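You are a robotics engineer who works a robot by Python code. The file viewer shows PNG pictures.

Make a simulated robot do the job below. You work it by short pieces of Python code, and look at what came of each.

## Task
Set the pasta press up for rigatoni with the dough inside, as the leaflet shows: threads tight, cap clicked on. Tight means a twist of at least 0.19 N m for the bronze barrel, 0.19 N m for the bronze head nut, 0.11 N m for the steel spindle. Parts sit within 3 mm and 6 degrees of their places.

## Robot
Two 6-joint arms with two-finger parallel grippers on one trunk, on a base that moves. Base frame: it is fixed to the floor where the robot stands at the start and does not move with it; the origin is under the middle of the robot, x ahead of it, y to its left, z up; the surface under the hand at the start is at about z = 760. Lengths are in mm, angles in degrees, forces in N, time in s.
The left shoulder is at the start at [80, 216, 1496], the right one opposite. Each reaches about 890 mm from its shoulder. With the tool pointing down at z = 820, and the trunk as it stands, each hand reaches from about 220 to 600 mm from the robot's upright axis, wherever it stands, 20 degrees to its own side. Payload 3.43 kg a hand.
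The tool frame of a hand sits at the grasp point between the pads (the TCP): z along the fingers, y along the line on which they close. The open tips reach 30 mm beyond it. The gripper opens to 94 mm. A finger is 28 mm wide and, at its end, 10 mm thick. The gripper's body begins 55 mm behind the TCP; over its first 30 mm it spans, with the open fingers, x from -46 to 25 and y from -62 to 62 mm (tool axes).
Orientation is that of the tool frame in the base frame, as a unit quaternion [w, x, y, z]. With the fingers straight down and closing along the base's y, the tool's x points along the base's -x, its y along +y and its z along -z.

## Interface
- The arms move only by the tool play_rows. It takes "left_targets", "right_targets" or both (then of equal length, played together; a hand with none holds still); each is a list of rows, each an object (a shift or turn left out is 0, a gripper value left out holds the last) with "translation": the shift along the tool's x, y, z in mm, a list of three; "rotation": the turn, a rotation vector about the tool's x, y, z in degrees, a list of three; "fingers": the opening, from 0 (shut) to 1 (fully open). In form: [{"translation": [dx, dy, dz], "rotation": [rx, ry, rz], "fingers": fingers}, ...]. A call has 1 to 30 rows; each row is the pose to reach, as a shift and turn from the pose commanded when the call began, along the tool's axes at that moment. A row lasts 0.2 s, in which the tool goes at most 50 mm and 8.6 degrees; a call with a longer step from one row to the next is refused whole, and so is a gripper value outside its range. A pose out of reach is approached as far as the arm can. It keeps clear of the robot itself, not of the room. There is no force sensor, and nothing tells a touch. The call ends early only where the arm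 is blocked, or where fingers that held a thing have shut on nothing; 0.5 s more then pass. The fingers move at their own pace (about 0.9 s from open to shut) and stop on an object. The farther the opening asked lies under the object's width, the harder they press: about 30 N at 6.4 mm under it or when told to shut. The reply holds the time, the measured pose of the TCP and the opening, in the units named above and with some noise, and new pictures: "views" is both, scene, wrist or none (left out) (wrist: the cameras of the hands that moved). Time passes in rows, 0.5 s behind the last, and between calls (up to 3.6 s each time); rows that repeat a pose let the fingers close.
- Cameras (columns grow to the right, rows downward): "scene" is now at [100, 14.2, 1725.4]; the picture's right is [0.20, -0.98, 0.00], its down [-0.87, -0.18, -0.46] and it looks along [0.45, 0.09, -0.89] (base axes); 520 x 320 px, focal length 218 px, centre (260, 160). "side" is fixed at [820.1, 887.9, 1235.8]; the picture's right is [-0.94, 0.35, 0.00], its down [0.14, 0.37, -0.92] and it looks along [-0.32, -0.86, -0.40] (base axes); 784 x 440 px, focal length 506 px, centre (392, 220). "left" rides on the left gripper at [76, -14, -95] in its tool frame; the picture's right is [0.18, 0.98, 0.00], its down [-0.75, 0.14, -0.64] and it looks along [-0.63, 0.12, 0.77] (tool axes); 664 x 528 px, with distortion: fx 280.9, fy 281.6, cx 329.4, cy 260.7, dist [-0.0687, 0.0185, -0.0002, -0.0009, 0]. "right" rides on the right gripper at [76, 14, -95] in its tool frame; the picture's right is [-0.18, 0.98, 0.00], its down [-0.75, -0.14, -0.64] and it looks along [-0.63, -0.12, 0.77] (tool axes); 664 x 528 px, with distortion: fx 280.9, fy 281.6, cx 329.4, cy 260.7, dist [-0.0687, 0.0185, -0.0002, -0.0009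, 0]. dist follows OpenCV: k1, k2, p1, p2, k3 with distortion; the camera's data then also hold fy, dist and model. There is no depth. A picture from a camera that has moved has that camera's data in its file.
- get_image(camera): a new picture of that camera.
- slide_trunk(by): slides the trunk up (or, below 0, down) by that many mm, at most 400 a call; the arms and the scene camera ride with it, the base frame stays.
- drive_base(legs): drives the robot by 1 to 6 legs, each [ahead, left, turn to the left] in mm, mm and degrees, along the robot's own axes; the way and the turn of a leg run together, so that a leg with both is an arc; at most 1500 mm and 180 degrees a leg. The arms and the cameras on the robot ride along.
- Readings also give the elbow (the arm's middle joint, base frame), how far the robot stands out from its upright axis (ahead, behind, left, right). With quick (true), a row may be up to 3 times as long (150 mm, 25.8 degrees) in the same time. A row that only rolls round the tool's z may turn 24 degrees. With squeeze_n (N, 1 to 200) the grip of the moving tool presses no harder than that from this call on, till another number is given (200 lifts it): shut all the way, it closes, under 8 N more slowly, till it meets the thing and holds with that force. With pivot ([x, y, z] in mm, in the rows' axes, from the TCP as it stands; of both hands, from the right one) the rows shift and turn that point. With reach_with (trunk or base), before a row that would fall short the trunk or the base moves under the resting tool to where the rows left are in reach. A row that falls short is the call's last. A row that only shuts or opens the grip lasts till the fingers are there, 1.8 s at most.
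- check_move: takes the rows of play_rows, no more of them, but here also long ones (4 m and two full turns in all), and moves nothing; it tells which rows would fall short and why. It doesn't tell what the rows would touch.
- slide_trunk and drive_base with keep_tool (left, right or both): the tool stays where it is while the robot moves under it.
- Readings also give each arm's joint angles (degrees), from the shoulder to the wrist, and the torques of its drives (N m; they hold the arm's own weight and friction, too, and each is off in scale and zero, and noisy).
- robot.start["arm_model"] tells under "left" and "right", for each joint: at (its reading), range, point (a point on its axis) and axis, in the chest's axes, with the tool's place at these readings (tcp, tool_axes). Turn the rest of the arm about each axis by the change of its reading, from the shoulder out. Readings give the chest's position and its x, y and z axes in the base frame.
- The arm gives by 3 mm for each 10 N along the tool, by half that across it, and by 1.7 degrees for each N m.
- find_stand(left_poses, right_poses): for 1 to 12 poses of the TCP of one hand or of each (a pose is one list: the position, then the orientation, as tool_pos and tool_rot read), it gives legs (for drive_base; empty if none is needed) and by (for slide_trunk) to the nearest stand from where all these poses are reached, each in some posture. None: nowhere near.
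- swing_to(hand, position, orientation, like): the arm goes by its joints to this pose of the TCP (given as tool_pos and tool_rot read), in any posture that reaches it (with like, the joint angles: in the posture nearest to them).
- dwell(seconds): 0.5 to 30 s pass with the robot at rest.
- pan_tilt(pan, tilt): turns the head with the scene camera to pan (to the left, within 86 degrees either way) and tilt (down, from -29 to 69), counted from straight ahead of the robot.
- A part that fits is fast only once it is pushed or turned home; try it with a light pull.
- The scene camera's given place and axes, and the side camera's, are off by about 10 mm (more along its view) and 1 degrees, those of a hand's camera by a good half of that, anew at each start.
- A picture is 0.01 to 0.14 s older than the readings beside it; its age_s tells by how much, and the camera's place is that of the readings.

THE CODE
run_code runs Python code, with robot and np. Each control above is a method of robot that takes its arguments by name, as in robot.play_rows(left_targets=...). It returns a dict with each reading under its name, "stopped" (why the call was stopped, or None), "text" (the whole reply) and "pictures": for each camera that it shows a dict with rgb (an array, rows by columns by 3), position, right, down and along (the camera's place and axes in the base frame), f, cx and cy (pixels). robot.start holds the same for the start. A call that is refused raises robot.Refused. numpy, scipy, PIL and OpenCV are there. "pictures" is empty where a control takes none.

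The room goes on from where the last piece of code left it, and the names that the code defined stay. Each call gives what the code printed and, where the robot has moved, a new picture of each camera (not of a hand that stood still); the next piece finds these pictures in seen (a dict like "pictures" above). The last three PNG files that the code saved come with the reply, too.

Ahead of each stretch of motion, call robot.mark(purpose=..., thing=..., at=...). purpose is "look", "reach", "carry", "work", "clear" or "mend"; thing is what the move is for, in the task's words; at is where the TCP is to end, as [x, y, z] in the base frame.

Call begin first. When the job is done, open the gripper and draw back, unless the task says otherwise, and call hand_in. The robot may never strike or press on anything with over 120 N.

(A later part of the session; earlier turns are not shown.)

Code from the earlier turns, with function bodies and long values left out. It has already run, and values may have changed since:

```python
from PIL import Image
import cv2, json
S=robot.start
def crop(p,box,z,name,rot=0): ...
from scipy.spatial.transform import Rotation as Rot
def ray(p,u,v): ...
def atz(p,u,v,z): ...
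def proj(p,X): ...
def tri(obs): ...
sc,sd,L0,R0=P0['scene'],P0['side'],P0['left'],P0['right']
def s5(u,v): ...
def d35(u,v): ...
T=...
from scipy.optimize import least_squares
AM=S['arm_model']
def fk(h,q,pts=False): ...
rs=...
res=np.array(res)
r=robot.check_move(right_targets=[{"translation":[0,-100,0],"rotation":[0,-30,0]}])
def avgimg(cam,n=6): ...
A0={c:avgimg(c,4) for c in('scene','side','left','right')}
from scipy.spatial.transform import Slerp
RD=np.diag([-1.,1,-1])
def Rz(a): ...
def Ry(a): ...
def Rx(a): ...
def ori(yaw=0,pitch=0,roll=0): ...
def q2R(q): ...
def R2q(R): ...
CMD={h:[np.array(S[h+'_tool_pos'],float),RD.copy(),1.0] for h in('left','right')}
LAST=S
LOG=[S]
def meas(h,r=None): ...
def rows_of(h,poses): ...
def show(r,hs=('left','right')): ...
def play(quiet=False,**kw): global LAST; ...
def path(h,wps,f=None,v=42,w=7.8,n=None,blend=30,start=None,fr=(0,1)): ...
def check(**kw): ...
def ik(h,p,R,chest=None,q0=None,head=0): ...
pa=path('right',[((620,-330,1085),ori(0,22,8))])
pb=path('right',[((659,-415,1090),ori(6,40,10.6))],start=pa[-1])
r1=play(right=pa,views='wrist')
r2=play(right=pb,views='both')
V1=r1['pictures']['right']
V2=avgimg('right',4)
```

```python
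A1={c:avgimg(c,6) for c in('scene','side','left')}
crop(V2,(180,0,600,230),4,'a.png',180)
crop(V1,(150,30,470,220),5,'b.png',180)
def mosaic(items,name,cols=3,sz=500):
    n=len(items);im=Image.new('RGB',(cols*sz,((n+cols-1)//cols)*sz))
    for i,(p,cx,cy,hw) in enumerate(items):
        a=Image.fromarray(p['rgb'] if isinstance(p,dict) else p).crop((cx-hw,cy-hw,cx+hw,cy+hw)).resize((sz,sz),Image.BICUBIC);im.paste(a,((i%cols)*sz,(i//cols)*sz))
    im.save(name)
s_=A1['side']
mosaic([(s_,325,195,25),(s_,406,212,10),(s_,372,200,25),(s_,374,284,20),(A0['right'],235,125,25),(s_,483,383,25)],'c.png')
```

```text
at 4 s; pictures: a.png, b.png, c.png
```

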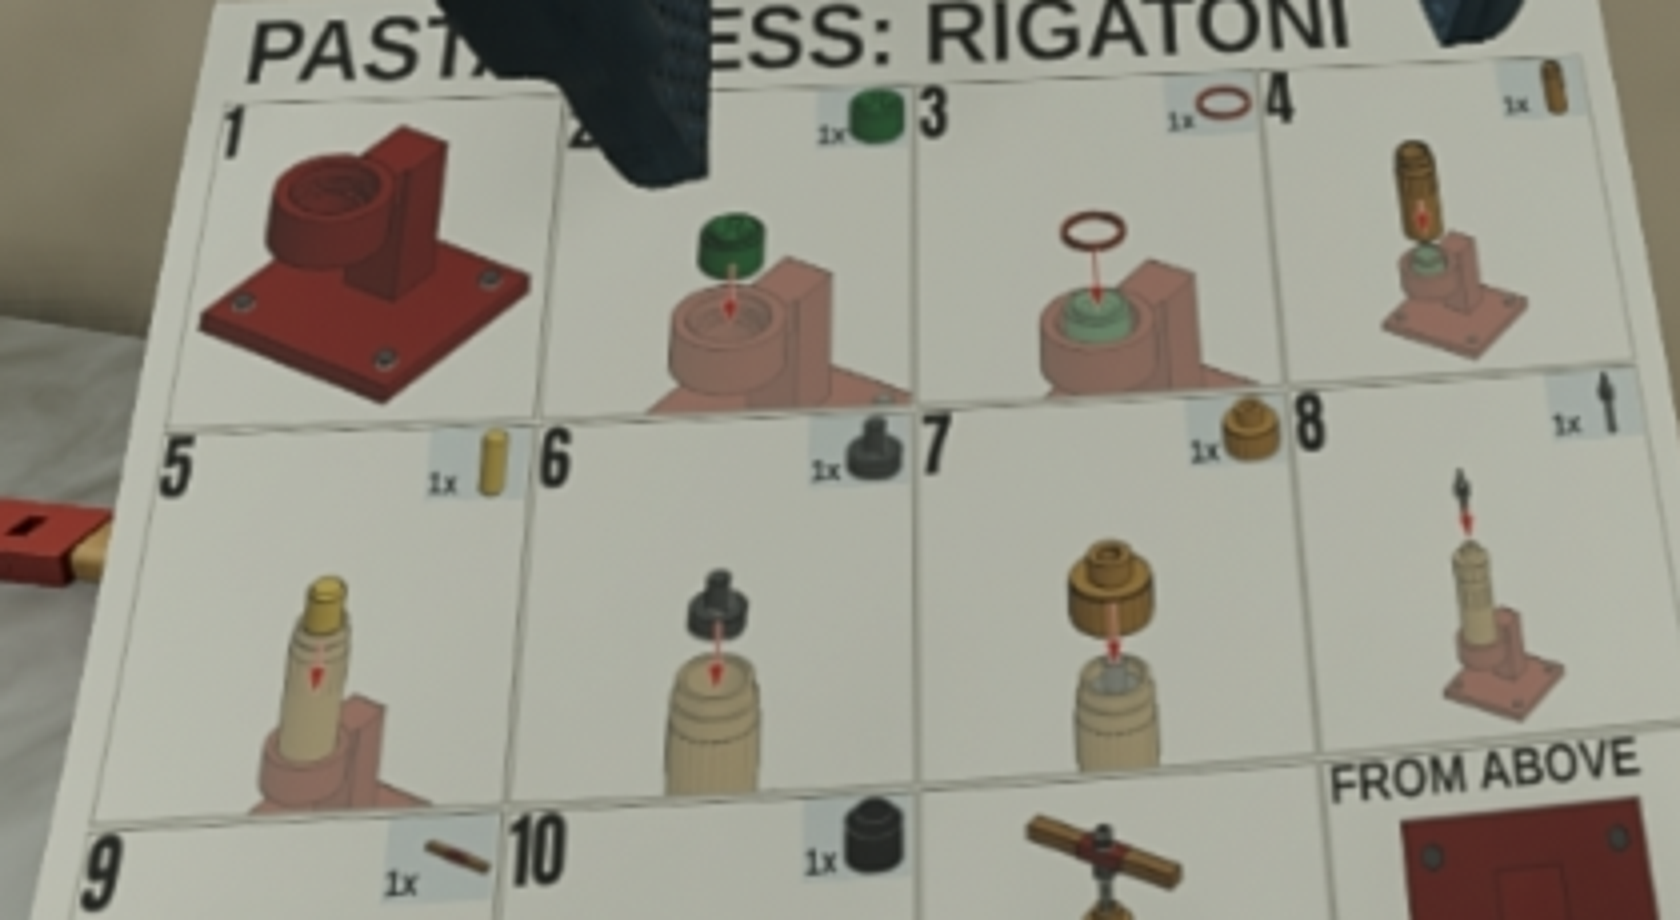

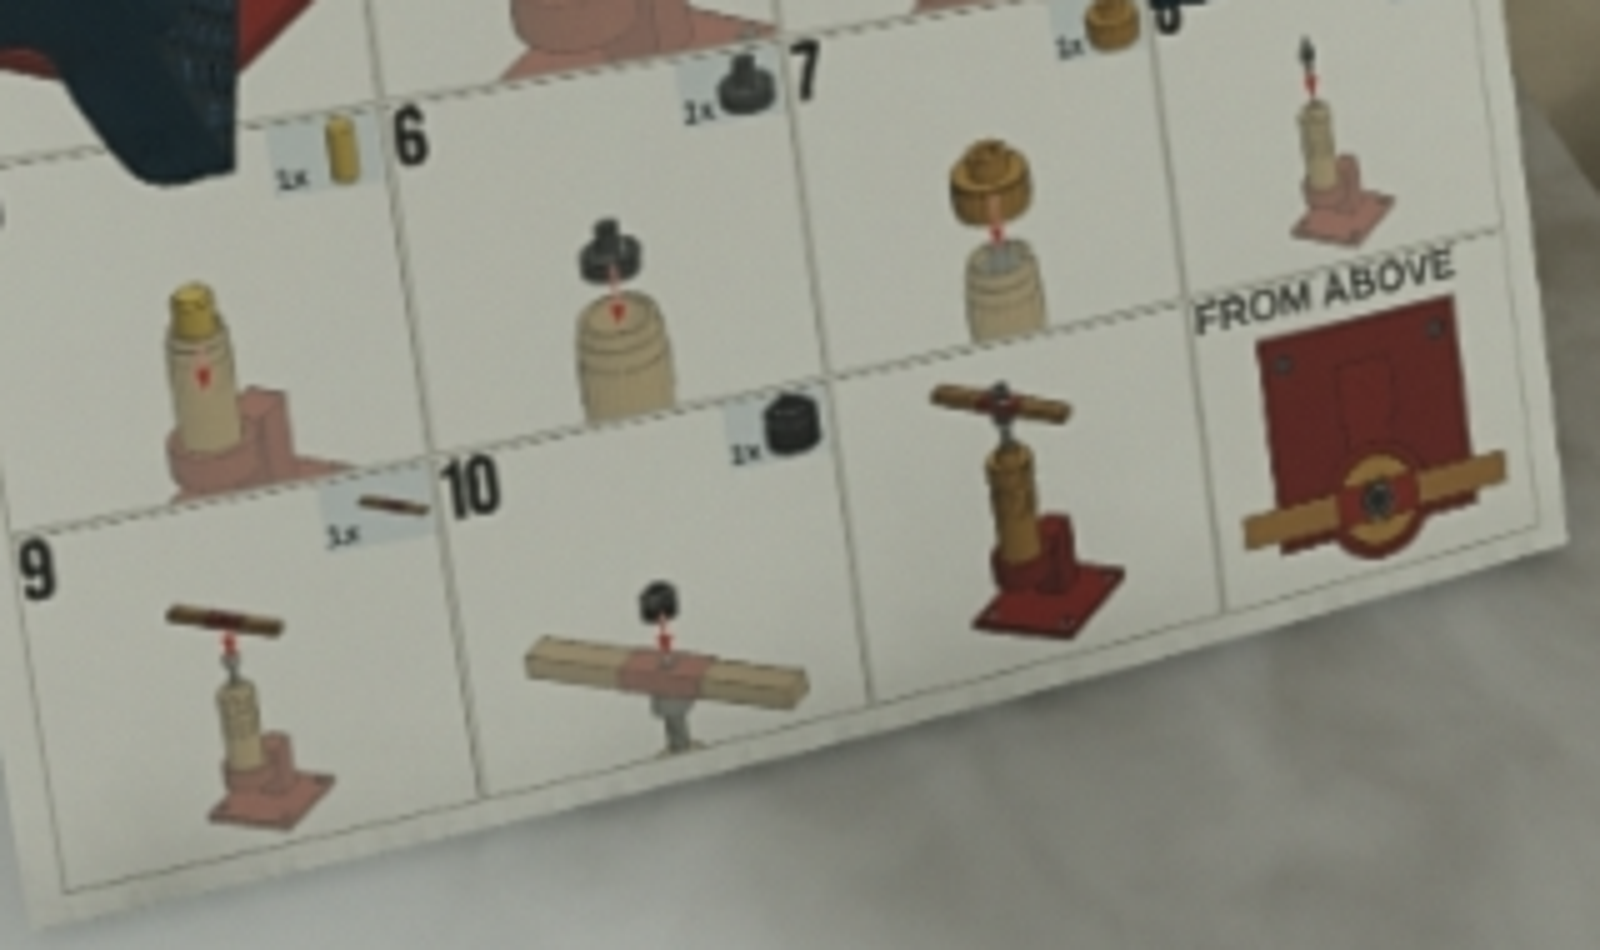

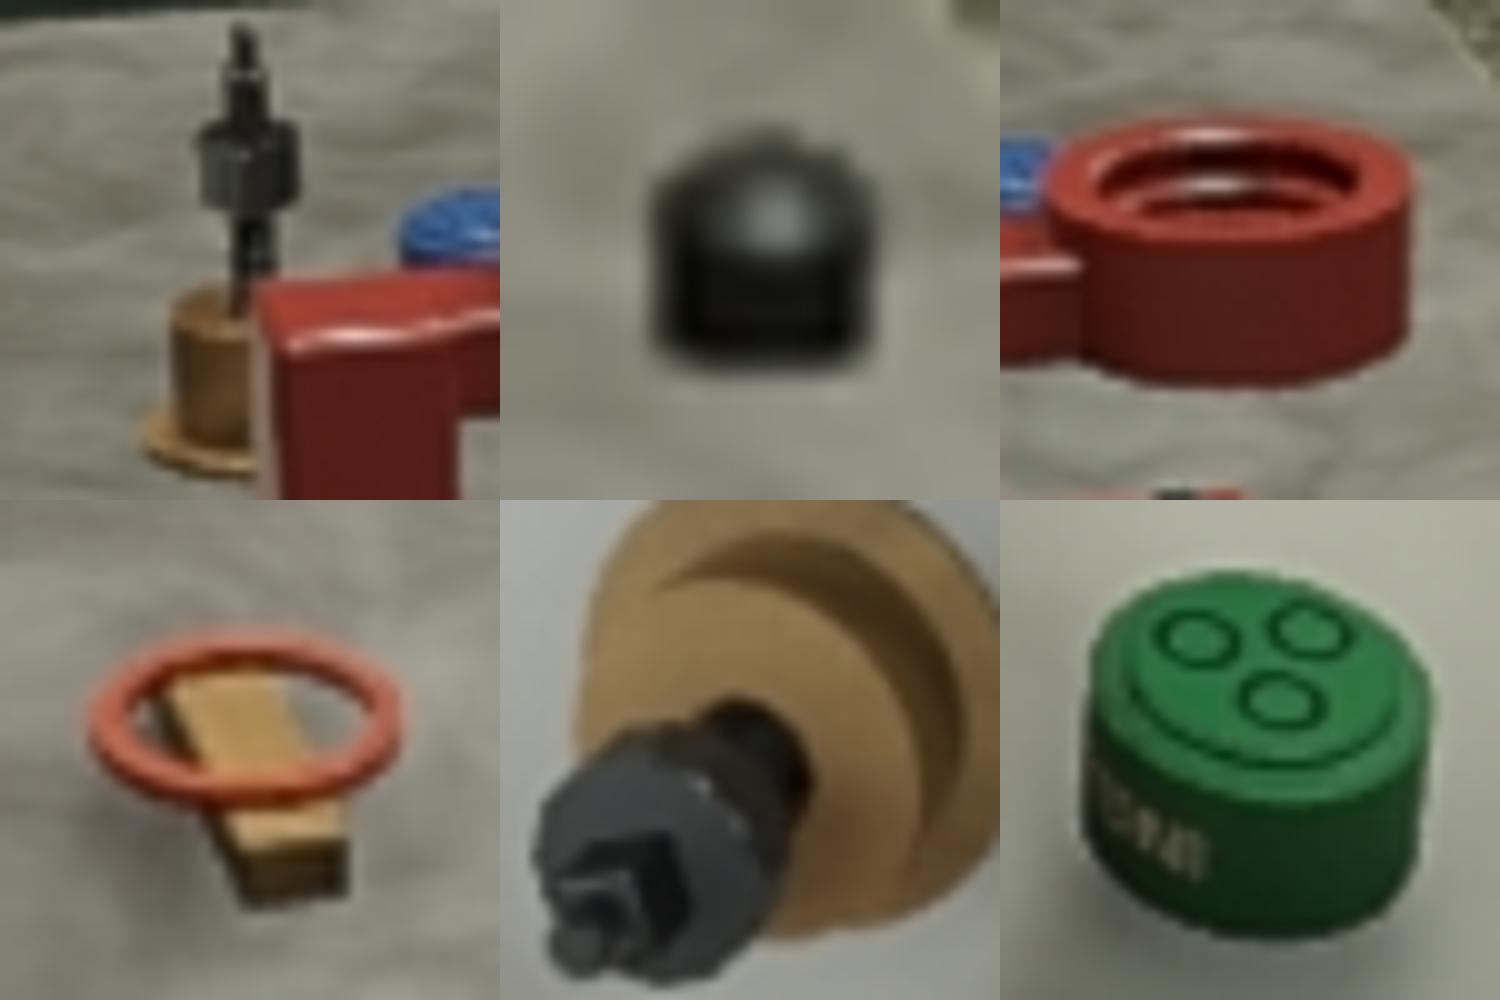

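```python
pk=path('right',[((455,-480,1150),ori(-30,40,0))])
print(len(pk),ik('right',*pk[-1][:2]));check(right=pk)
robot.mark(purpose='clear',thing='leaflet',at=[455,-480,1150])
r=play(right=pk,views='wrist');V3=r['pictures']['right']
robot.mark(purpose='reach',thing='rigatoni die',at=[513,421,785])
def based(r):
    global LAST
    LAST=r;LOG.append(r);print(r['text'])
r=robot.drive_base(legs=[[210,0,0]]);based(r)
A2={c:avgimg(c,4) for c in('scene','side','left','right')}
for h,p,rr in[('left',L0,S),('left',A2['left'],r),('right',R0,S),('right',V1,r1),('right',r2['pictures']['right'],r2),('right',V2,r2),('right',V3,LOG[-2]),('right',A2['right'],r)]:
    t,R=meas(h,rr);Rc=np.array([p['right'],p['down'],p['along']]).T
    a,b=fk(h,rr[h+'_joint angles']);C=np.array(rr['chest axes']).T;tf=C@a+rr['chest position']
    print(h,R.T@(p['position']-t),Rot.from_matrix(R.T@Rc).as_rotvec(degrees=True),'fk',(C@b).T@(p['position']-tf))
```

```text
8 (array([ 37.32,   3.02,   0.  , 125.72,   4.69, -88.98,  -5.71]), 0.0)
every row is in reach
t 5.8 stopped: None chest [0.9, -0.0, 1496.9]
right [ 453.  -479.5 1153.3] err [-2.   0.5  3.3] rot err [ 0.06 -0.11 -0.07] w 94.2 
  q [37.5, 3.3, 0.0, 126.2, 4.9, -89.7, -5.7] tq [-0.28, 9.88, 0.12, 7.4, 0.16, 0.66, -0.21]
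clock: 8.1
left_tool_pos: [699.5, 361.6, 1026.2]
left_tool_rot: [-0.002, -0.001, 1.0, 0.001]
left_gripper_width: 94.4
left_joint angles: [19.5, 13.7, 0.0, 97.4, 0.0, -111.2, -19.5]
left_joint torques: [1.07, 12.91, -0.19, 4.68, -0.02, -0.08, -0.05]
left_elbow: [406.6, 256.6, 1151.1]
right_tool_pos: [668.9, -477.7, 1152.4]
right_tool_rot: [0.33, 0.241, 0.909, -0.087]
right_gripper_width: 94.2
right_joint angles: [37.3, 3.3, 0.0, 126.3, 4.8, -89.8, -5.7]
right_joint torques: [-0.86, 9.53, 0.66, 7.01, 0.0, 0.71, -0.03]
right_elbow: [338.8, -249.6, 1136.3]
trunk travel left (down, up): [-827.0, 13.0]
robot x, y, heading: [212.7, -0.6, 0.1]
stands out: [538.0, 364.0, 422.0, 544.0]
chest position: [214.5, -0.2, 1496.3]
chest axes: [[1.0, 0.003, -0.0022], [-0.003, 1.0, 0.0001], [0.0022, -0.0001, 1.0]]
head pan, tilt: [11.4, 62.4]
left [ 77.88 -13.45 -97.03] [-33.26 -27.41  75.82] fk [ 78.04 -13.71 -95.87]
left [ 78.82 -14.05 -96.61] [-33.23 -27.58  75.83] fk [ 77.75 -13.36 -95.71]
right [ 78.43  14.54 -95.6 ] [-29.   -34.89  95.91] fk [ 78.16  14.47 -93.29]
right [ 75.83  14.49 -94.74] [-28.79 -34.87  96.05] fk [ 76.42  13.99 -94.07]
right [ 76.09  14.84 -93.99] [-29.14 -34.99  96.09] fk [ 76.97  15.59 -94.54]
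right [ 76.09  14.84 -93.99] [-29.14 -34.99  96.09] fk [ 76.97  15.59 -94.54]
right [ 76.11  14.96 -94.56] [-29.05 -34.83  95.93] fk [ 77.4   15.08 -94.69]
right [ 76.46  14.59 -94.13] [-28.82 -35.03  95.95] fk [ 76.53  14.55 -93.76]
at 8 s; pictures: scene, right, left, side
```

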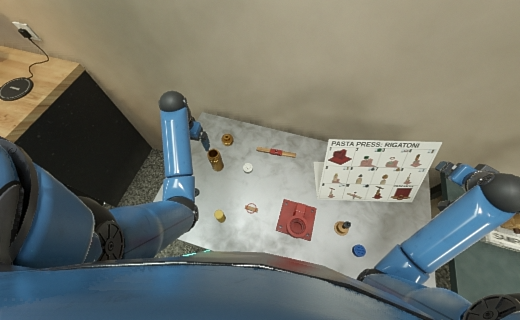

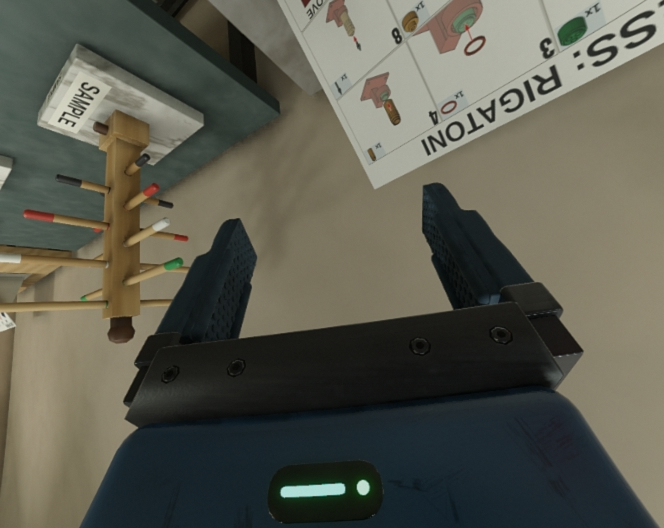

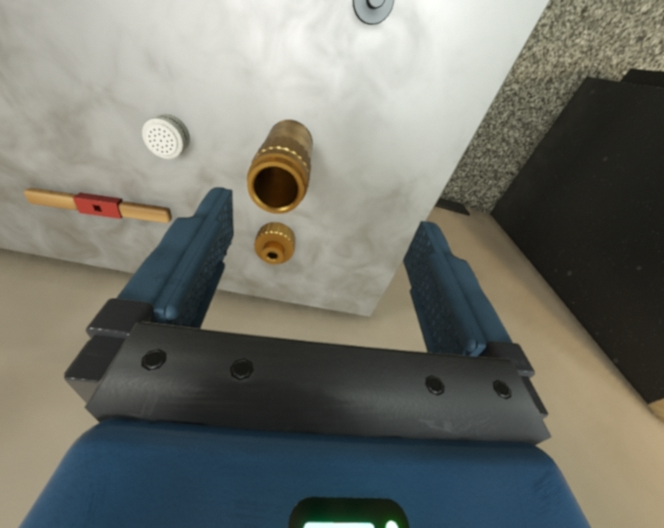

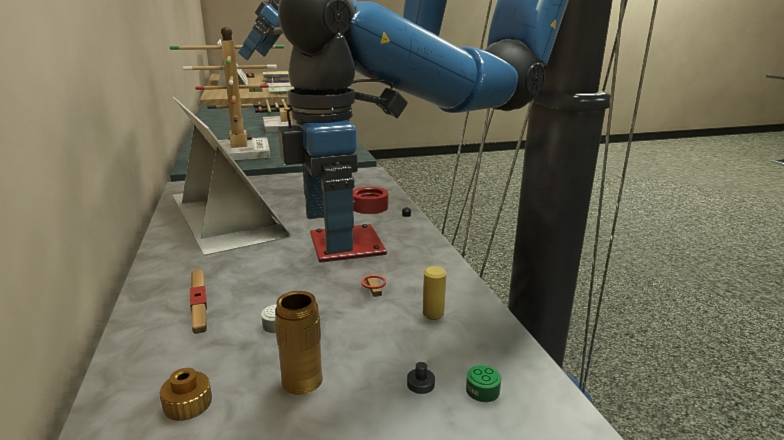

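```python
for h in CMD: CMD[h][0]=CMD[h][0]+[212.5,1,-1]; CMD[h][1]=Rz(0.15)@CMD[h][1]
def camR(p):
    U,_,Vt=np.linalg.svd(np.array([p['right'],p['down'],p['along']]).T);return U@Vt
CAL={k:np.zeros(6) for k in('left','right','side','scene')}   # shift (camera axes), turn (deg)
def corr(p,c,extra=None):
    R=camR(p);q=dict(p);t=p['position']+R@c[:3];R=R@Rot.from_rotvec(c[3:],degrees=True).as_matrix()
    if extra is not None:t=t+extra[:3];R=Rot.from_rotvec(extra[3:],degrees=True).as_matrix()@R
    q['position']=t;q['right'],q['down'],q['along']=R.T;return q
IM={}
def add(n,cam,p,r=None):IM[n]=dict(cam=cam,p=p,e=np.zeros(6),r=r or LAST,cmd=[np.copy(x) for x in CMD[cam]] if cam in CMD else None)
def C(n,e=True):i=IM[n];return corr(i['p'],CAL[i['cam']],i['e'] if e else None)
add('L0','left',A0['left'],S);add('L1','left',A2['left']);add('R0','right',A0['right'],S);add('R1','right',V1,r1);add('R3','right',V3,LOG[3]);add('S0','side',A1['side'])
ZT=750.
X0,Y0,NX,NY=300,-700,760,1300
def rect(n,z=None):
    p=C(n);gx,gy=np.meshgrid(np.arange(NX)+X0,np.arange(NY)+Y0,indexing='ij')
    X=np.stack([gx.ravel(),gy.ravel(),np.full(gx.size,z or ZT)],1).astype(float)
    d=X-p['position'];ok=(d@p['along'])/np.linalg.norm(d,axis=1)>0.5
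    uv=proj(p,X);uv[~ok]=-10;uv=uv.reshape(NX,NY,2).astype(np.float32)
    return cv2.remap(p['rgb'],uv[...,0],uv[...,1],cv2.INTER_CUBIC)
def prep(im):
    f=im.astype(np.float32);g=f.mean(2);sat=(f.max(2)-f.min(2))/(g+1)
    m=((g>75)&(sat<0.2)&(g<248)).astype(np.uint8);m=cv2.erode(m,np.ones((7,7),np.uint8))
    lg=np.log(g+1);b=cv2.GaussianBlur(lg,(0,0),1.5)-cv2.GaussianBlur(lg,(0,0),5)
    m[cv2.dilate((abs(b)>0.07).astype(np.uint8),np.ones((9,9),np.uint8))>0]=0
    return b,m
ims=[rect(n) for n in('L0','L1','R0','S0')]
pp=[prep(i) for i in ims]
Image.fromarray(np.vstack([np.hstack(ims[:2]),np.hstack(ims[2:])])).resize((1560,912)).save('a.png')
v=[np.clip(128+b*m*3000,0,255).astype(np.uint8) for b,m in pp]
Image.fromarray(np.vstack([np.hstack(v[:2]),np.hstack(v[2:])])).resize((1560,912)).save('b.png')
```

```text
at 8 s; pictures: a.png, b.png
```

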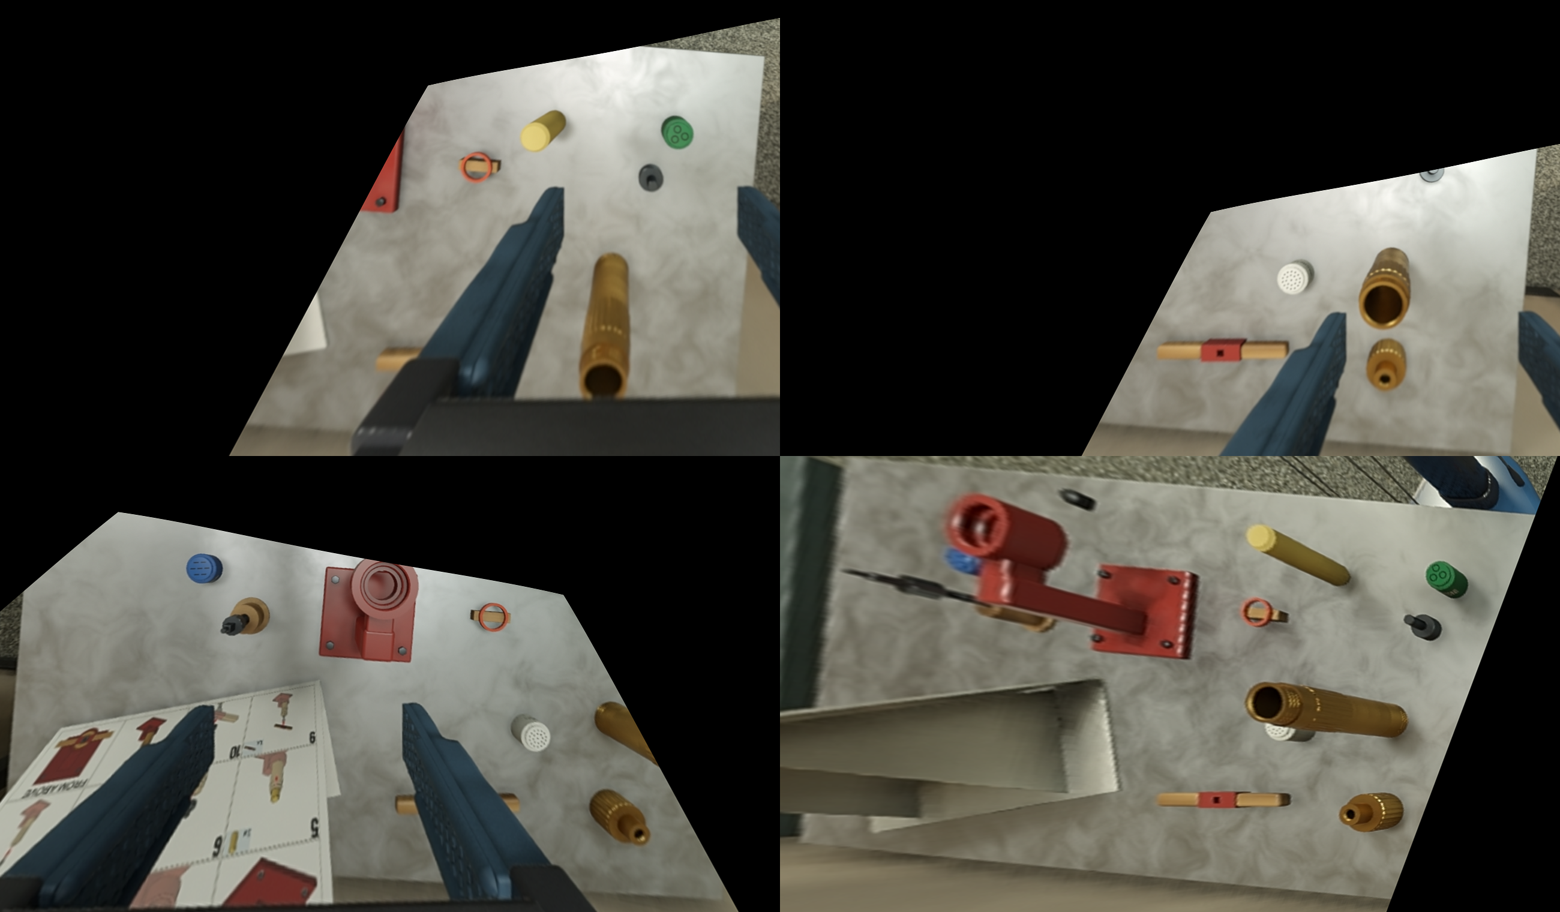

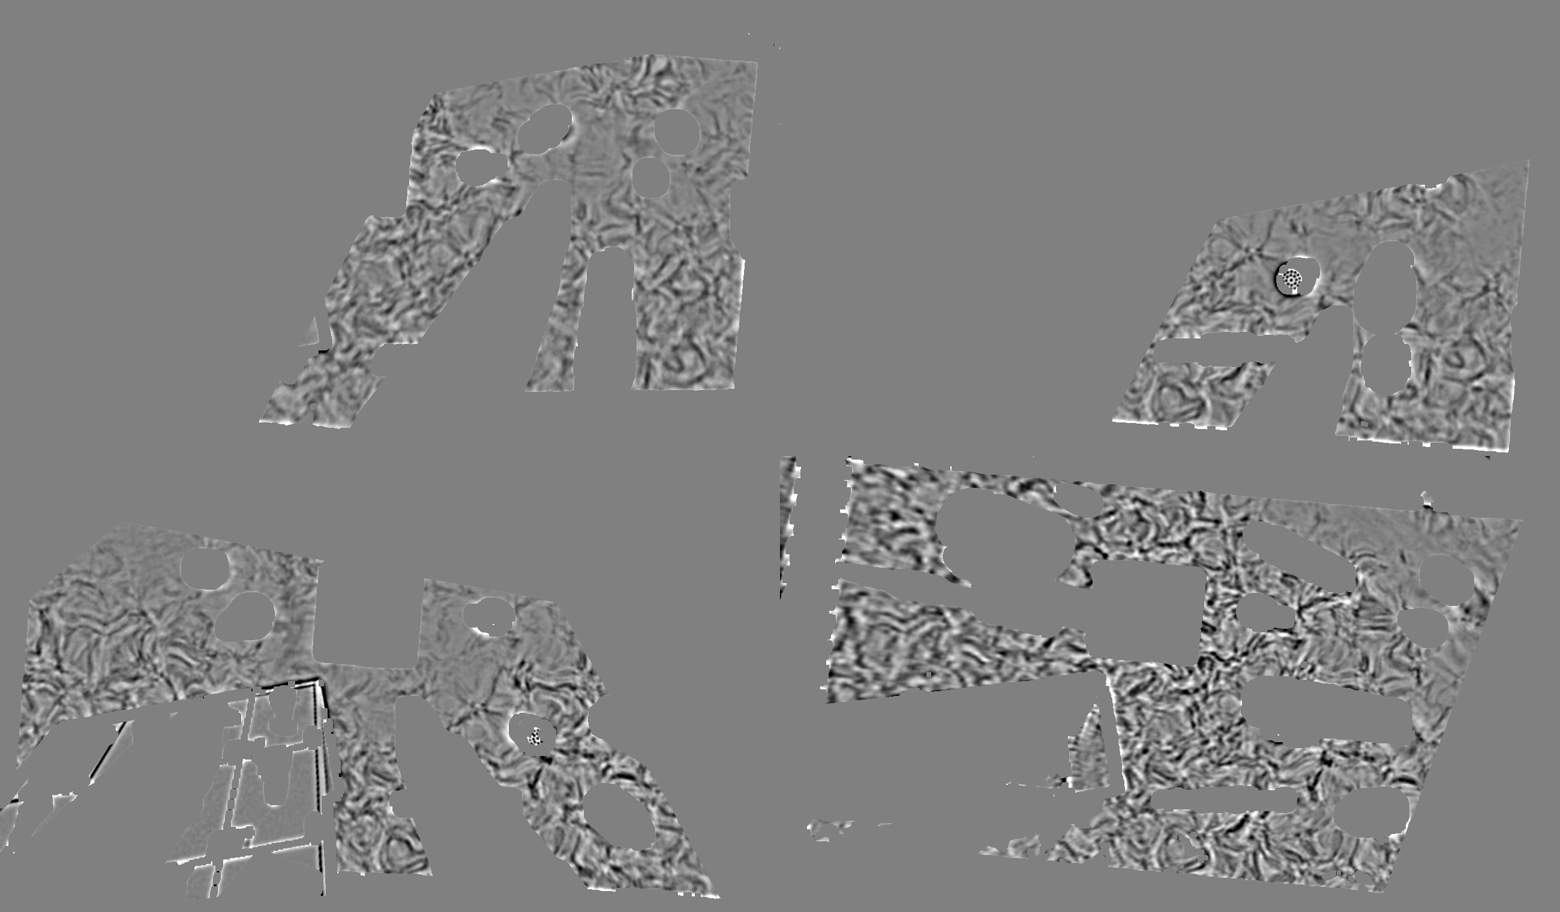

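```python
import time
def domatch(names,sr=28,hw=20,step=28,thr=0.62):
    PP={n:prep(rect(n)) for n in names};CC={n:C(n) for n in names};TR=[]
    for i in range(hw+sr,NX-hw-sr,step):
        for j in range(hw+sr,NY-hw-sr,step):
            if i+X0>640 and j+Y0<-120: continue
            vis=[n for n in names if PP[n][1][i-hw:i+hw+1,j-hw:j+hw+1].mean()>0.97]
            if len(vis)<2:continue
            ref=max(vis,key=lambda n:PP[n][0][i-hw:i+hw+1,j-hw:j+hw+1].std()/np.linalg.norm(CC[n]['position']-[i+X0,j+Y0,ZT])**.7)
            b,m=PP[ref];t=b[i-hw:i+hw+1,j-hw:j+hw+1]*m[i-hw:i+hw+1,j-hw:j+hw+1]
            obs={ref:proj(CC[ref],[i+X0,j+Y0,ZT])[0]}
            for n in vis:
                if n==ref:continue
                b,m=PP[n];s=np.s_[i-hw-sr:i+hw+sr+1,j-hw-sr:j+hw+sr+1]
                c=cv2.matchTemplate(b[s]*m[s],t,cv2.TM_CCOEFF_NORMED);a,bb=np.unravel_index(c.argmax(),c.shape)
                if c[a,bb]<thr or min(a,bb)==0 or max(a,bb)==2*sr:continue
                f=lambda l,m_,r:0.5*(l-r)/(l-2*m_+r)
                obs[n]=proj(CC[n],[i+X0+a-sr+f(*c[a-1:a+2,bb]),j+Y0+bb-sr+f(*c[a,bb-1:bb+2]),ZT])[0]
            if len(obs)>1:TR.append(obs)
    return TR
def norm_xy(p,uv):
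    uv=np.array(uv,float).reshape(-1,1,2);K=np.array([[p['f'],0,p['cx']],[0,p.get('fy',p['f']),p['cy']],[0,0,1.]])
    xy=cv2.undistortPointsIter(uv,K,np.array(p.get('dist',np.zeros(5))),None,None,(3,50,1e-9))[:,0];return np.c_[xy,np.ones(len(xy))]
EXTRA=None
def BA(names,TR,se=(0.4,0.05),verbose=True):
    global ZT
    cams=sorted({IM[n]['cam'] for n in names});D={}
    for n in names:
        ids=[k for k,t in enumerate(TR) if n in t]
        if ids:
            d=norm_xy(IM[n]['p'],[TR[k][n] for k in ids]);p=C(n);w=d@camR(p).T;dist=abs((ZT-p['position'][2])/w[:,2])*np.linalg.norm(w,axis=1)
            sg=0.15+0.2*dist/p['f']*dist/abs(ZT-p['position'][2]);D[n]=(np.array(ids),d,1/sg)
    def res(x,parts=False):
        z=x[0];cal={c:x[1+6*i:7+6*i] for i,c in enumerate(cams)};o=1+6*len(cams);Sx=np.zeros((len(TR),2));W=np.zeros(len(TR));Q={};out=[]
        for i,n in enumerate(names):
            e=x[o+6*i:o+6*i+6];k=IM[n].get('loose',1);out+=[e[:3]/se[0]/k,e[3:]/se[1]/k]
            if n not in D:continue
            ids,d,w=D[n];p=corr(IM[n]['p'],cal[IM[n]['cam']],e);v=d@np.array([p['right'],p['down'],p['along']])
            X=(p['position']+v*((z-p['position'][2])/v[:,2])[:,None])[:,:2];Q[n]=X;Sx[ids]+=X*(w*w)[:,None];W[ids]+=w*w
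        M=Sx/np.maximum(W,1e-9)[:,None];rr={n:(Q[n]-M[D[n][0]])*D[n][2][:,None] for n in D}
        if parts:return rr
        for c in cams:k=2 if c in('side','scene') else 1;out+=[cal[c][:3]/(5*k),cal[c][3:]/(0.5*k)]
        if EXTRA:out.append(EXTRA(cal))
        a=np.concatenate([v.ravel() for v in rr.values()]);a=np.sign(a)*np.sqrt(4*np.log1p(a*a/4))
        return np.concatenate(out+[a])
    x0=np.concatenate([[ZT]]+[CAL[c] for c in cams]+[IM[n]['e'] for n in names])
    s=least_squares(res,x0,x_scale='jac',max_nfev=25);x=s.x;sd_=np.sqrt(np.diag(np.linalg.inv(s.jac.T@s.jac)))
    ZT=x[0];print('ZT',round(ZT,2),'+-',round(sd_[0],2))
    for i,c in enumerate(cams):CAL[c]=x[1+6*i:7+6*i];print(c,CAL[c],'+-',sd_[1+6*i:7+6*i])
    o=1+6*len(cams);rr=res(x,True)
    for i,n in enumerate(names):
        IM[n]['e']=x[o+6*i:o+6*i+6]
        if verbose:print(n,IM[n]['e'],(len(rr[n]),round(float(np.median(np.linalg.norm(rr[n],axis=1))),2)) if n in rr else 0)
NAMES=['L0','L1','R0','R1','S0']
t=time.time();TR=domatch(NAMES,thr=0.7);BA(NAMES,TR);TR=domatch(NAMES,sr=6,step=20);BA(NAMES,TR);print(time.time()-t)
crop(A2['left'],(50,170,560,450),3.2,'a.png');crop(A2['right'],(100,160,610,440),3.2,'b.png')
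```

```text
ZT 763.47 +- 2.25
left [ 1.66 -0.59 -0.2  -0.36  0.27  0.12] +- [3.23 2.19 2.23 0.07 0.12 0.12]
right [ 0.22  3.56 -5.13  0.04  0.66  0.63] +- [3.38 2.25 2.27 0.09 0.12 0.12]
side [ 5.13 -2.34 -3.17  0.63 -0.3  -0.49] +- [3.01 2.77 3.43 0.06 0.15 0.08]
L0 [ 0.02  0.02 -0.38  0.05  0.03 -0.01] (102, 0.23)
L1 [-0.03 -0.01  0.38 -0.05 -0.04  0.01] (76, 0.19)
R0 [ 0.11 -0.07  0.08 -0.   -0.   -0.03] (97, 0.16)
R1 [-0.1   0.05 -0.08 -0.    0.    0.03] (63, 0.18)
S0 [-0.01  0.01  0.01 -0.    0.    0.  ] (137, 0.19)
ZT 763.2 +- 2.14
left [ 1.43 -1.28 -0.18 -0.42  0.27  0.12] +- [3.2  2.08 2.15 0.06 0.11 0.11]
right [ 0.19  2.9  -5.25  0.    0.64  0.65] +- [3.34 2.11 2.12 0.07 0.11 0.1 ]
side [ 5.14 -2.43 -3.44  0.62 -0.29 -0.48] +- [2.88 2.67 3.3  0.05 0.14 0.08]
L0 [ 0.02  0.03 -0.41  0.05  0.04 -0.01] (197, 0.16)
L1 [-0.02 -0.02  0.4  -0.05 -0.05  0.01] (149, 0.11)
R0 [ 0.1  -0.1   0.11 -0.   -0.   -0.04] (213, 0.11)
R1 [-0.09  0.09 -0.11 -0.01  0.    0.04] (132, 0.14)
S0 [-0.01  0.01  0.01 -0.    0.    0.  ] (283, 0.13)
3.3916611671447754
at 8 s; pictures: a.png, b.png
```

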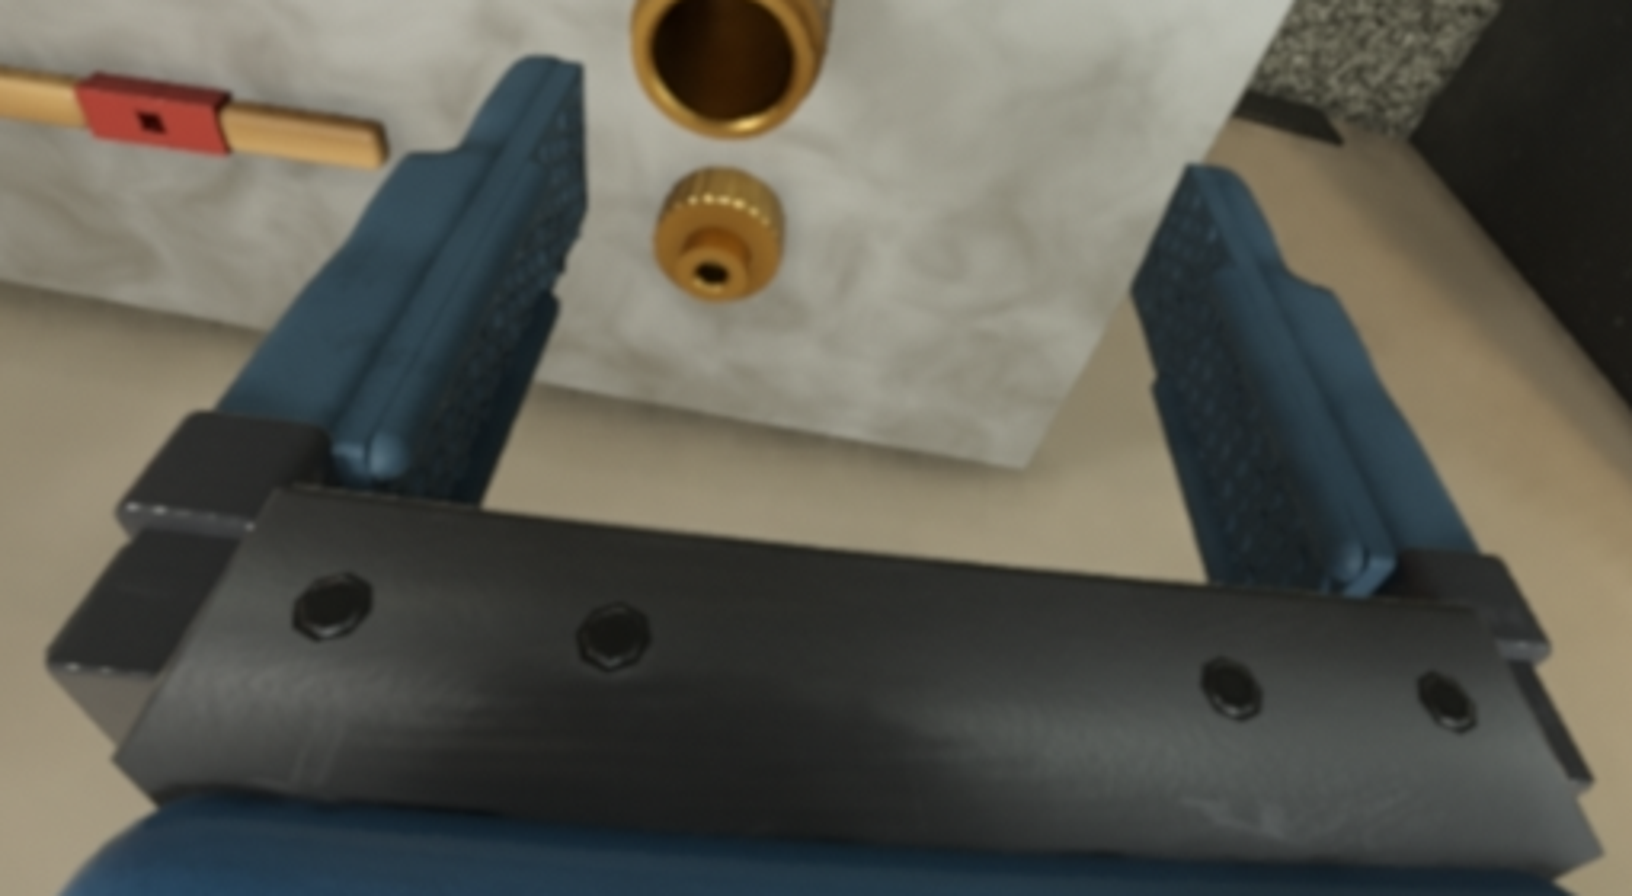

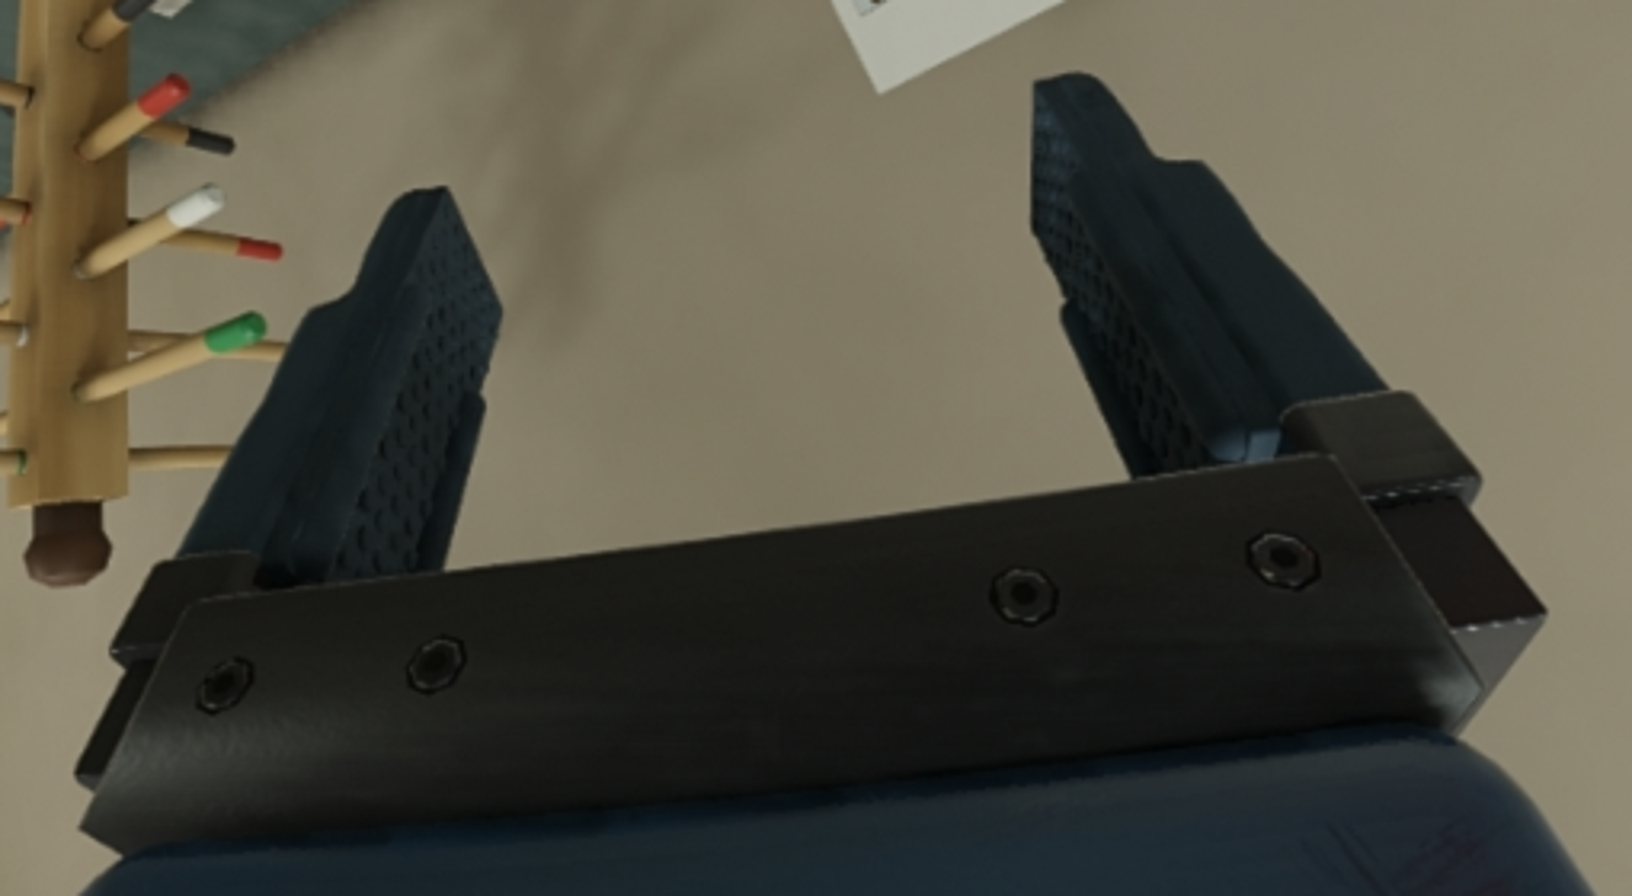

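```python
TIPS={'left':np.array([(582,64),(586,212),(1187,166),(1131,288)])/3.2+[50-.5,170-.5],'right':np.array([(445,186),(503,315),(1034,81),(1031,228)])/3.2+[100-.5,160-.5]}
MR={'left':Rot.from_rotvec([-33.24,-27.5,75.82],degrees=True).as_matrix(),'right':Rot.from_rotvec([-28.97,-34.92,95.99],degrees=True).as_matrix()}
MT={'left':np.array([78.2,-13.7,-96.4]),'right':np.array([76.4,14.7,-94.4])}
def toolcam(h,c=None):
    p=dict(A2[h]);p['position']=MT[h];p['right'],p['down'],p['along']=MR[h].T;return corr(p,CAL[h] if c is None else c)
for h in TIPS:
    def f(x):
        p=toolcam(h,np.r_[x[:3],CAL[h][3:]]);w=x[3];return (proj(p,[(w,-47.15,30),(-w,-47.15,30),(w,47.15,30),(-w,47.15,30)])-TIPS[h]).ravel()
    s=least_squares(f,[0,0,0,12]);print(h,s.x,s.fun,toolcam(h,np.r_[s.x[:3],CAL[h][3:]])['position'],toolcam(h)['position'],MR[h].T)
for k,o in T.items():
    oo=[(C({id(sd):'S0',id(L0):'L0',id(R0):'R0'}[id(p)]),u-.5,v-.5) for p,u,v in o if p is not sc]
    if len(oo)>1:print(k,*tri(oo))
```

```text
left [ 0.29 -4.45  3.16 13.19] [-0.06  0.16  0.14 -0.69  0.2  -0.09 -0.3   0.65] [ 79.61 -13.67 -91.12] [ 79.55 -12.5  -95.72] [[ 0.19  0.98 -0.  ]
 [-0.75  0.14 -0.64]
 [-0.63  0.12  0.77]]
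right [-3.85 -1.   -3.24 13.71] [-0.06 -0.18 -0.04 -0.42  0.08  0.18  0.    0.39] [ 79.91  11.44 -96.24] [  77.49   15.1  -100.29] [[-0.18  0.98  0.  ]
 [-0.75 -0.14 -0.64]
 [-0.63 -0.12  0.77]]
green top [511.97 425.22 790.95] [0.5, 0.5]
piston top [583.58 383.72 792.23] [1.7, 1.7]
dough top [497.33 233.54 845.38] [1.2, 1.2]
barrel top [735.62 321.93 888.74] [2.8, 2.8]
ring [564.71 116.51 777.21] [1.1, 0.5, 1.0]
nut [881.46 316.35 804.81] [5.1, 5.1]
stand [507.46 -77.53 878.57] [1.9, 1.9]
spindle top [ 563.32 -268.87  871.16] [1.2, 1.2]
blue [ 488.14 -340.12  788.81] [1.8, 1.8]
leaf BL [ 670.99 -162.17  765.89] [0.6, 0.6]
at 8 s; pictures: none, as the robot has not moved
```

```python
from scipy.ndimage import map_coordinates
from PIL import ImageDraw
def circ(c,a=None):
    a=np.radians(np.arange(0,360,4.) if a is None else a);return np.stack([c[0]+c[3]*np.cos(a),c[1]+c[3]*np.sin(a),np.full(len(a),c[2])],1)
def over(p,cs,ctr=None,hw=None,sz=760,pts=None,polys=()):
    if isinstance(p,str):p=C(p)
    U=[proj(p,circ(c)) for c in cs]+[proj(p,np.concatenate([np.linspace(a,b,14) for a,b in zip(q,np.roll(q,1,0))])) for q in polys]
    if ctr is None:
        A=np.vstack(U);ctr=(A.min(0)+A.max(0))/2;hw=hw or int((A.max(0)-A.min(0)).max()/2*1.2+3)
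    x0,y0=int(ctr[0]-hw),int(ctr[1]-hw);z=sz/(2*hw)
    im=Image.fromarray(p['rgb']).crop((x0,y0,x0+2*hw,y0+2*hw)).resize((sz,sz),Image.BICUBIC);d=ImageDraw.Draw(im)
    cols=['cyan','yellow','lime','magenta','white','blue','orange']
    for i,u in enumerate(U):
        for x,y in (u-[x0,y0]+.5)*z:d.ellipse((x-1,y-1,x+1,y+1),fill=cols[i%7])
    if pts is not None:
        for x,y in (np.array(pts).reshape(-1,2)-[x0,y0]+.5)*z:d.ellipse((x-1.5,y-1.5,x+1.5,y+1.5),fill='red')
    d.text((4,4),f'x0={x0} y0={y0} z={z:.3f}',fill='white');return im
def sheet(ims,name,cols=2):
    sz=ims[0].width;o=Image.new('RGB',(min(cols,len(ims))*sz,((len(ims)+cols-1)//cols)*sz))
    for i,a in enumerate(ims):o.paste(a,((i%cols)*sz,(i//cols)*sz))
    o.save(name)
def edges(p,c,ang,sr=2.5,thr=4):
    "ang: degrees from the direction toward the camera"
    a0=np.degrees(np.arctan2(p['position'][1]-c[1],p['position'][0]-c[0]));a=a0+np.array(ang,float)
    u=proj(p,circ(c,a));t=proj(p,circ(c,a+.5))-u;t/=np.linalg.norm(t,axis=1)[:,None];n=np.c_[t[:,1],-t[:,0]]
    s=np.arange(-sr-.5,sr+.51,.125);P=u[:,None]+s[None,:,None]*n[:,None];f=p['rgb'].astype(np.float32)
    if '_f' not in p:p['_f']=[cv2.GaussianBlur(f[...,k],(0,0),.5) for k in range(3)]
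    I=np.stack([cv2.remap(p['_f'][k],P[...,0].astype(np.float32),P[...,1].astype(np.float32),cv2.INTER_CUBIC) for k in range(3)],2)
    G=np.linalg.norm(I[:,8:]-I[:,:-8],axis=2);k=G.argmax(1);ok=(k>0)&(k<G.shape[1]-1)&(G.max(1)>thr)
    E=u+s[4:-4][k][:,None]*n;ok&=(E[:,0]>2)&(E[:,1]>2)&(E[:,0]<f.shape[1]-3)&(E[:,1]<f.shape[0]-3)
    return a[ok],E[ok],n[ok]
def fitc(par,free,items,srs=(3,2,1.5),name=None,extra=(),prior={},sz=760,cols=2):
    "items: (image, 'x,y,z,r' expression, [(a0,a1),...])"
    par=dict(par);PS={}
    for n,_,_ in items:PS[n if isinstance(n,str) else id(n)]=C(n) if isinstance(n,str) else dict(n)
    key=lambda n:n if isinstance(n,str) else id(n)
    for sr in srs:
        E=[edges(PS[key(n)],eval(e,{},par),np.concatenate([np.arange(a,b,3.) for a,b in rg]),sr) for n,e,rg in items]
        def f(x,parts=False):
            q=dict(par,**dict(zip(free,x)));o=[((proj(PS[key(n)],circ(eval(e,{},q),a))-u)*nn).sum(1) if len(a) else np.zeros(0) for (n,e,rg),(a,u,nn) in zip(items,E)]
            return o if parts else np.concatenate(o+[np.array([(q[k]-v[0])/v[1]*.3 for k,v in prior.items()])])
        s=least_squares(f,[par[k] for k in free],loss='cauchy',f_scale=.25*sr);par.update(zip(free,map(float,s.x)))
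    if srs:print({k:round(par[k],2) for k in free},[(len(o),round(float(np.median(abs(o))),2) if len(o) else 0) for o in f(s.x,True)])
    if name:
        sheet([over(p,[eval(e,{},par) for e in list(dict.fromkeys([e for n,e,_ in items if key(n)==k]))+list(extra)],sz=sz) for k,p in PS.items()],name,cols)
    return par
FULL=[(0,360)]
sheet([over('R0',[],(400,42),56),over('S0',[],(370,200),24)],'a.png')
sheet([over('L0',[],(376,150),28),over('S0',[],(483,383),24)],'b.png')
```

```text
at 8 s; pictures: a.png, b.png
```

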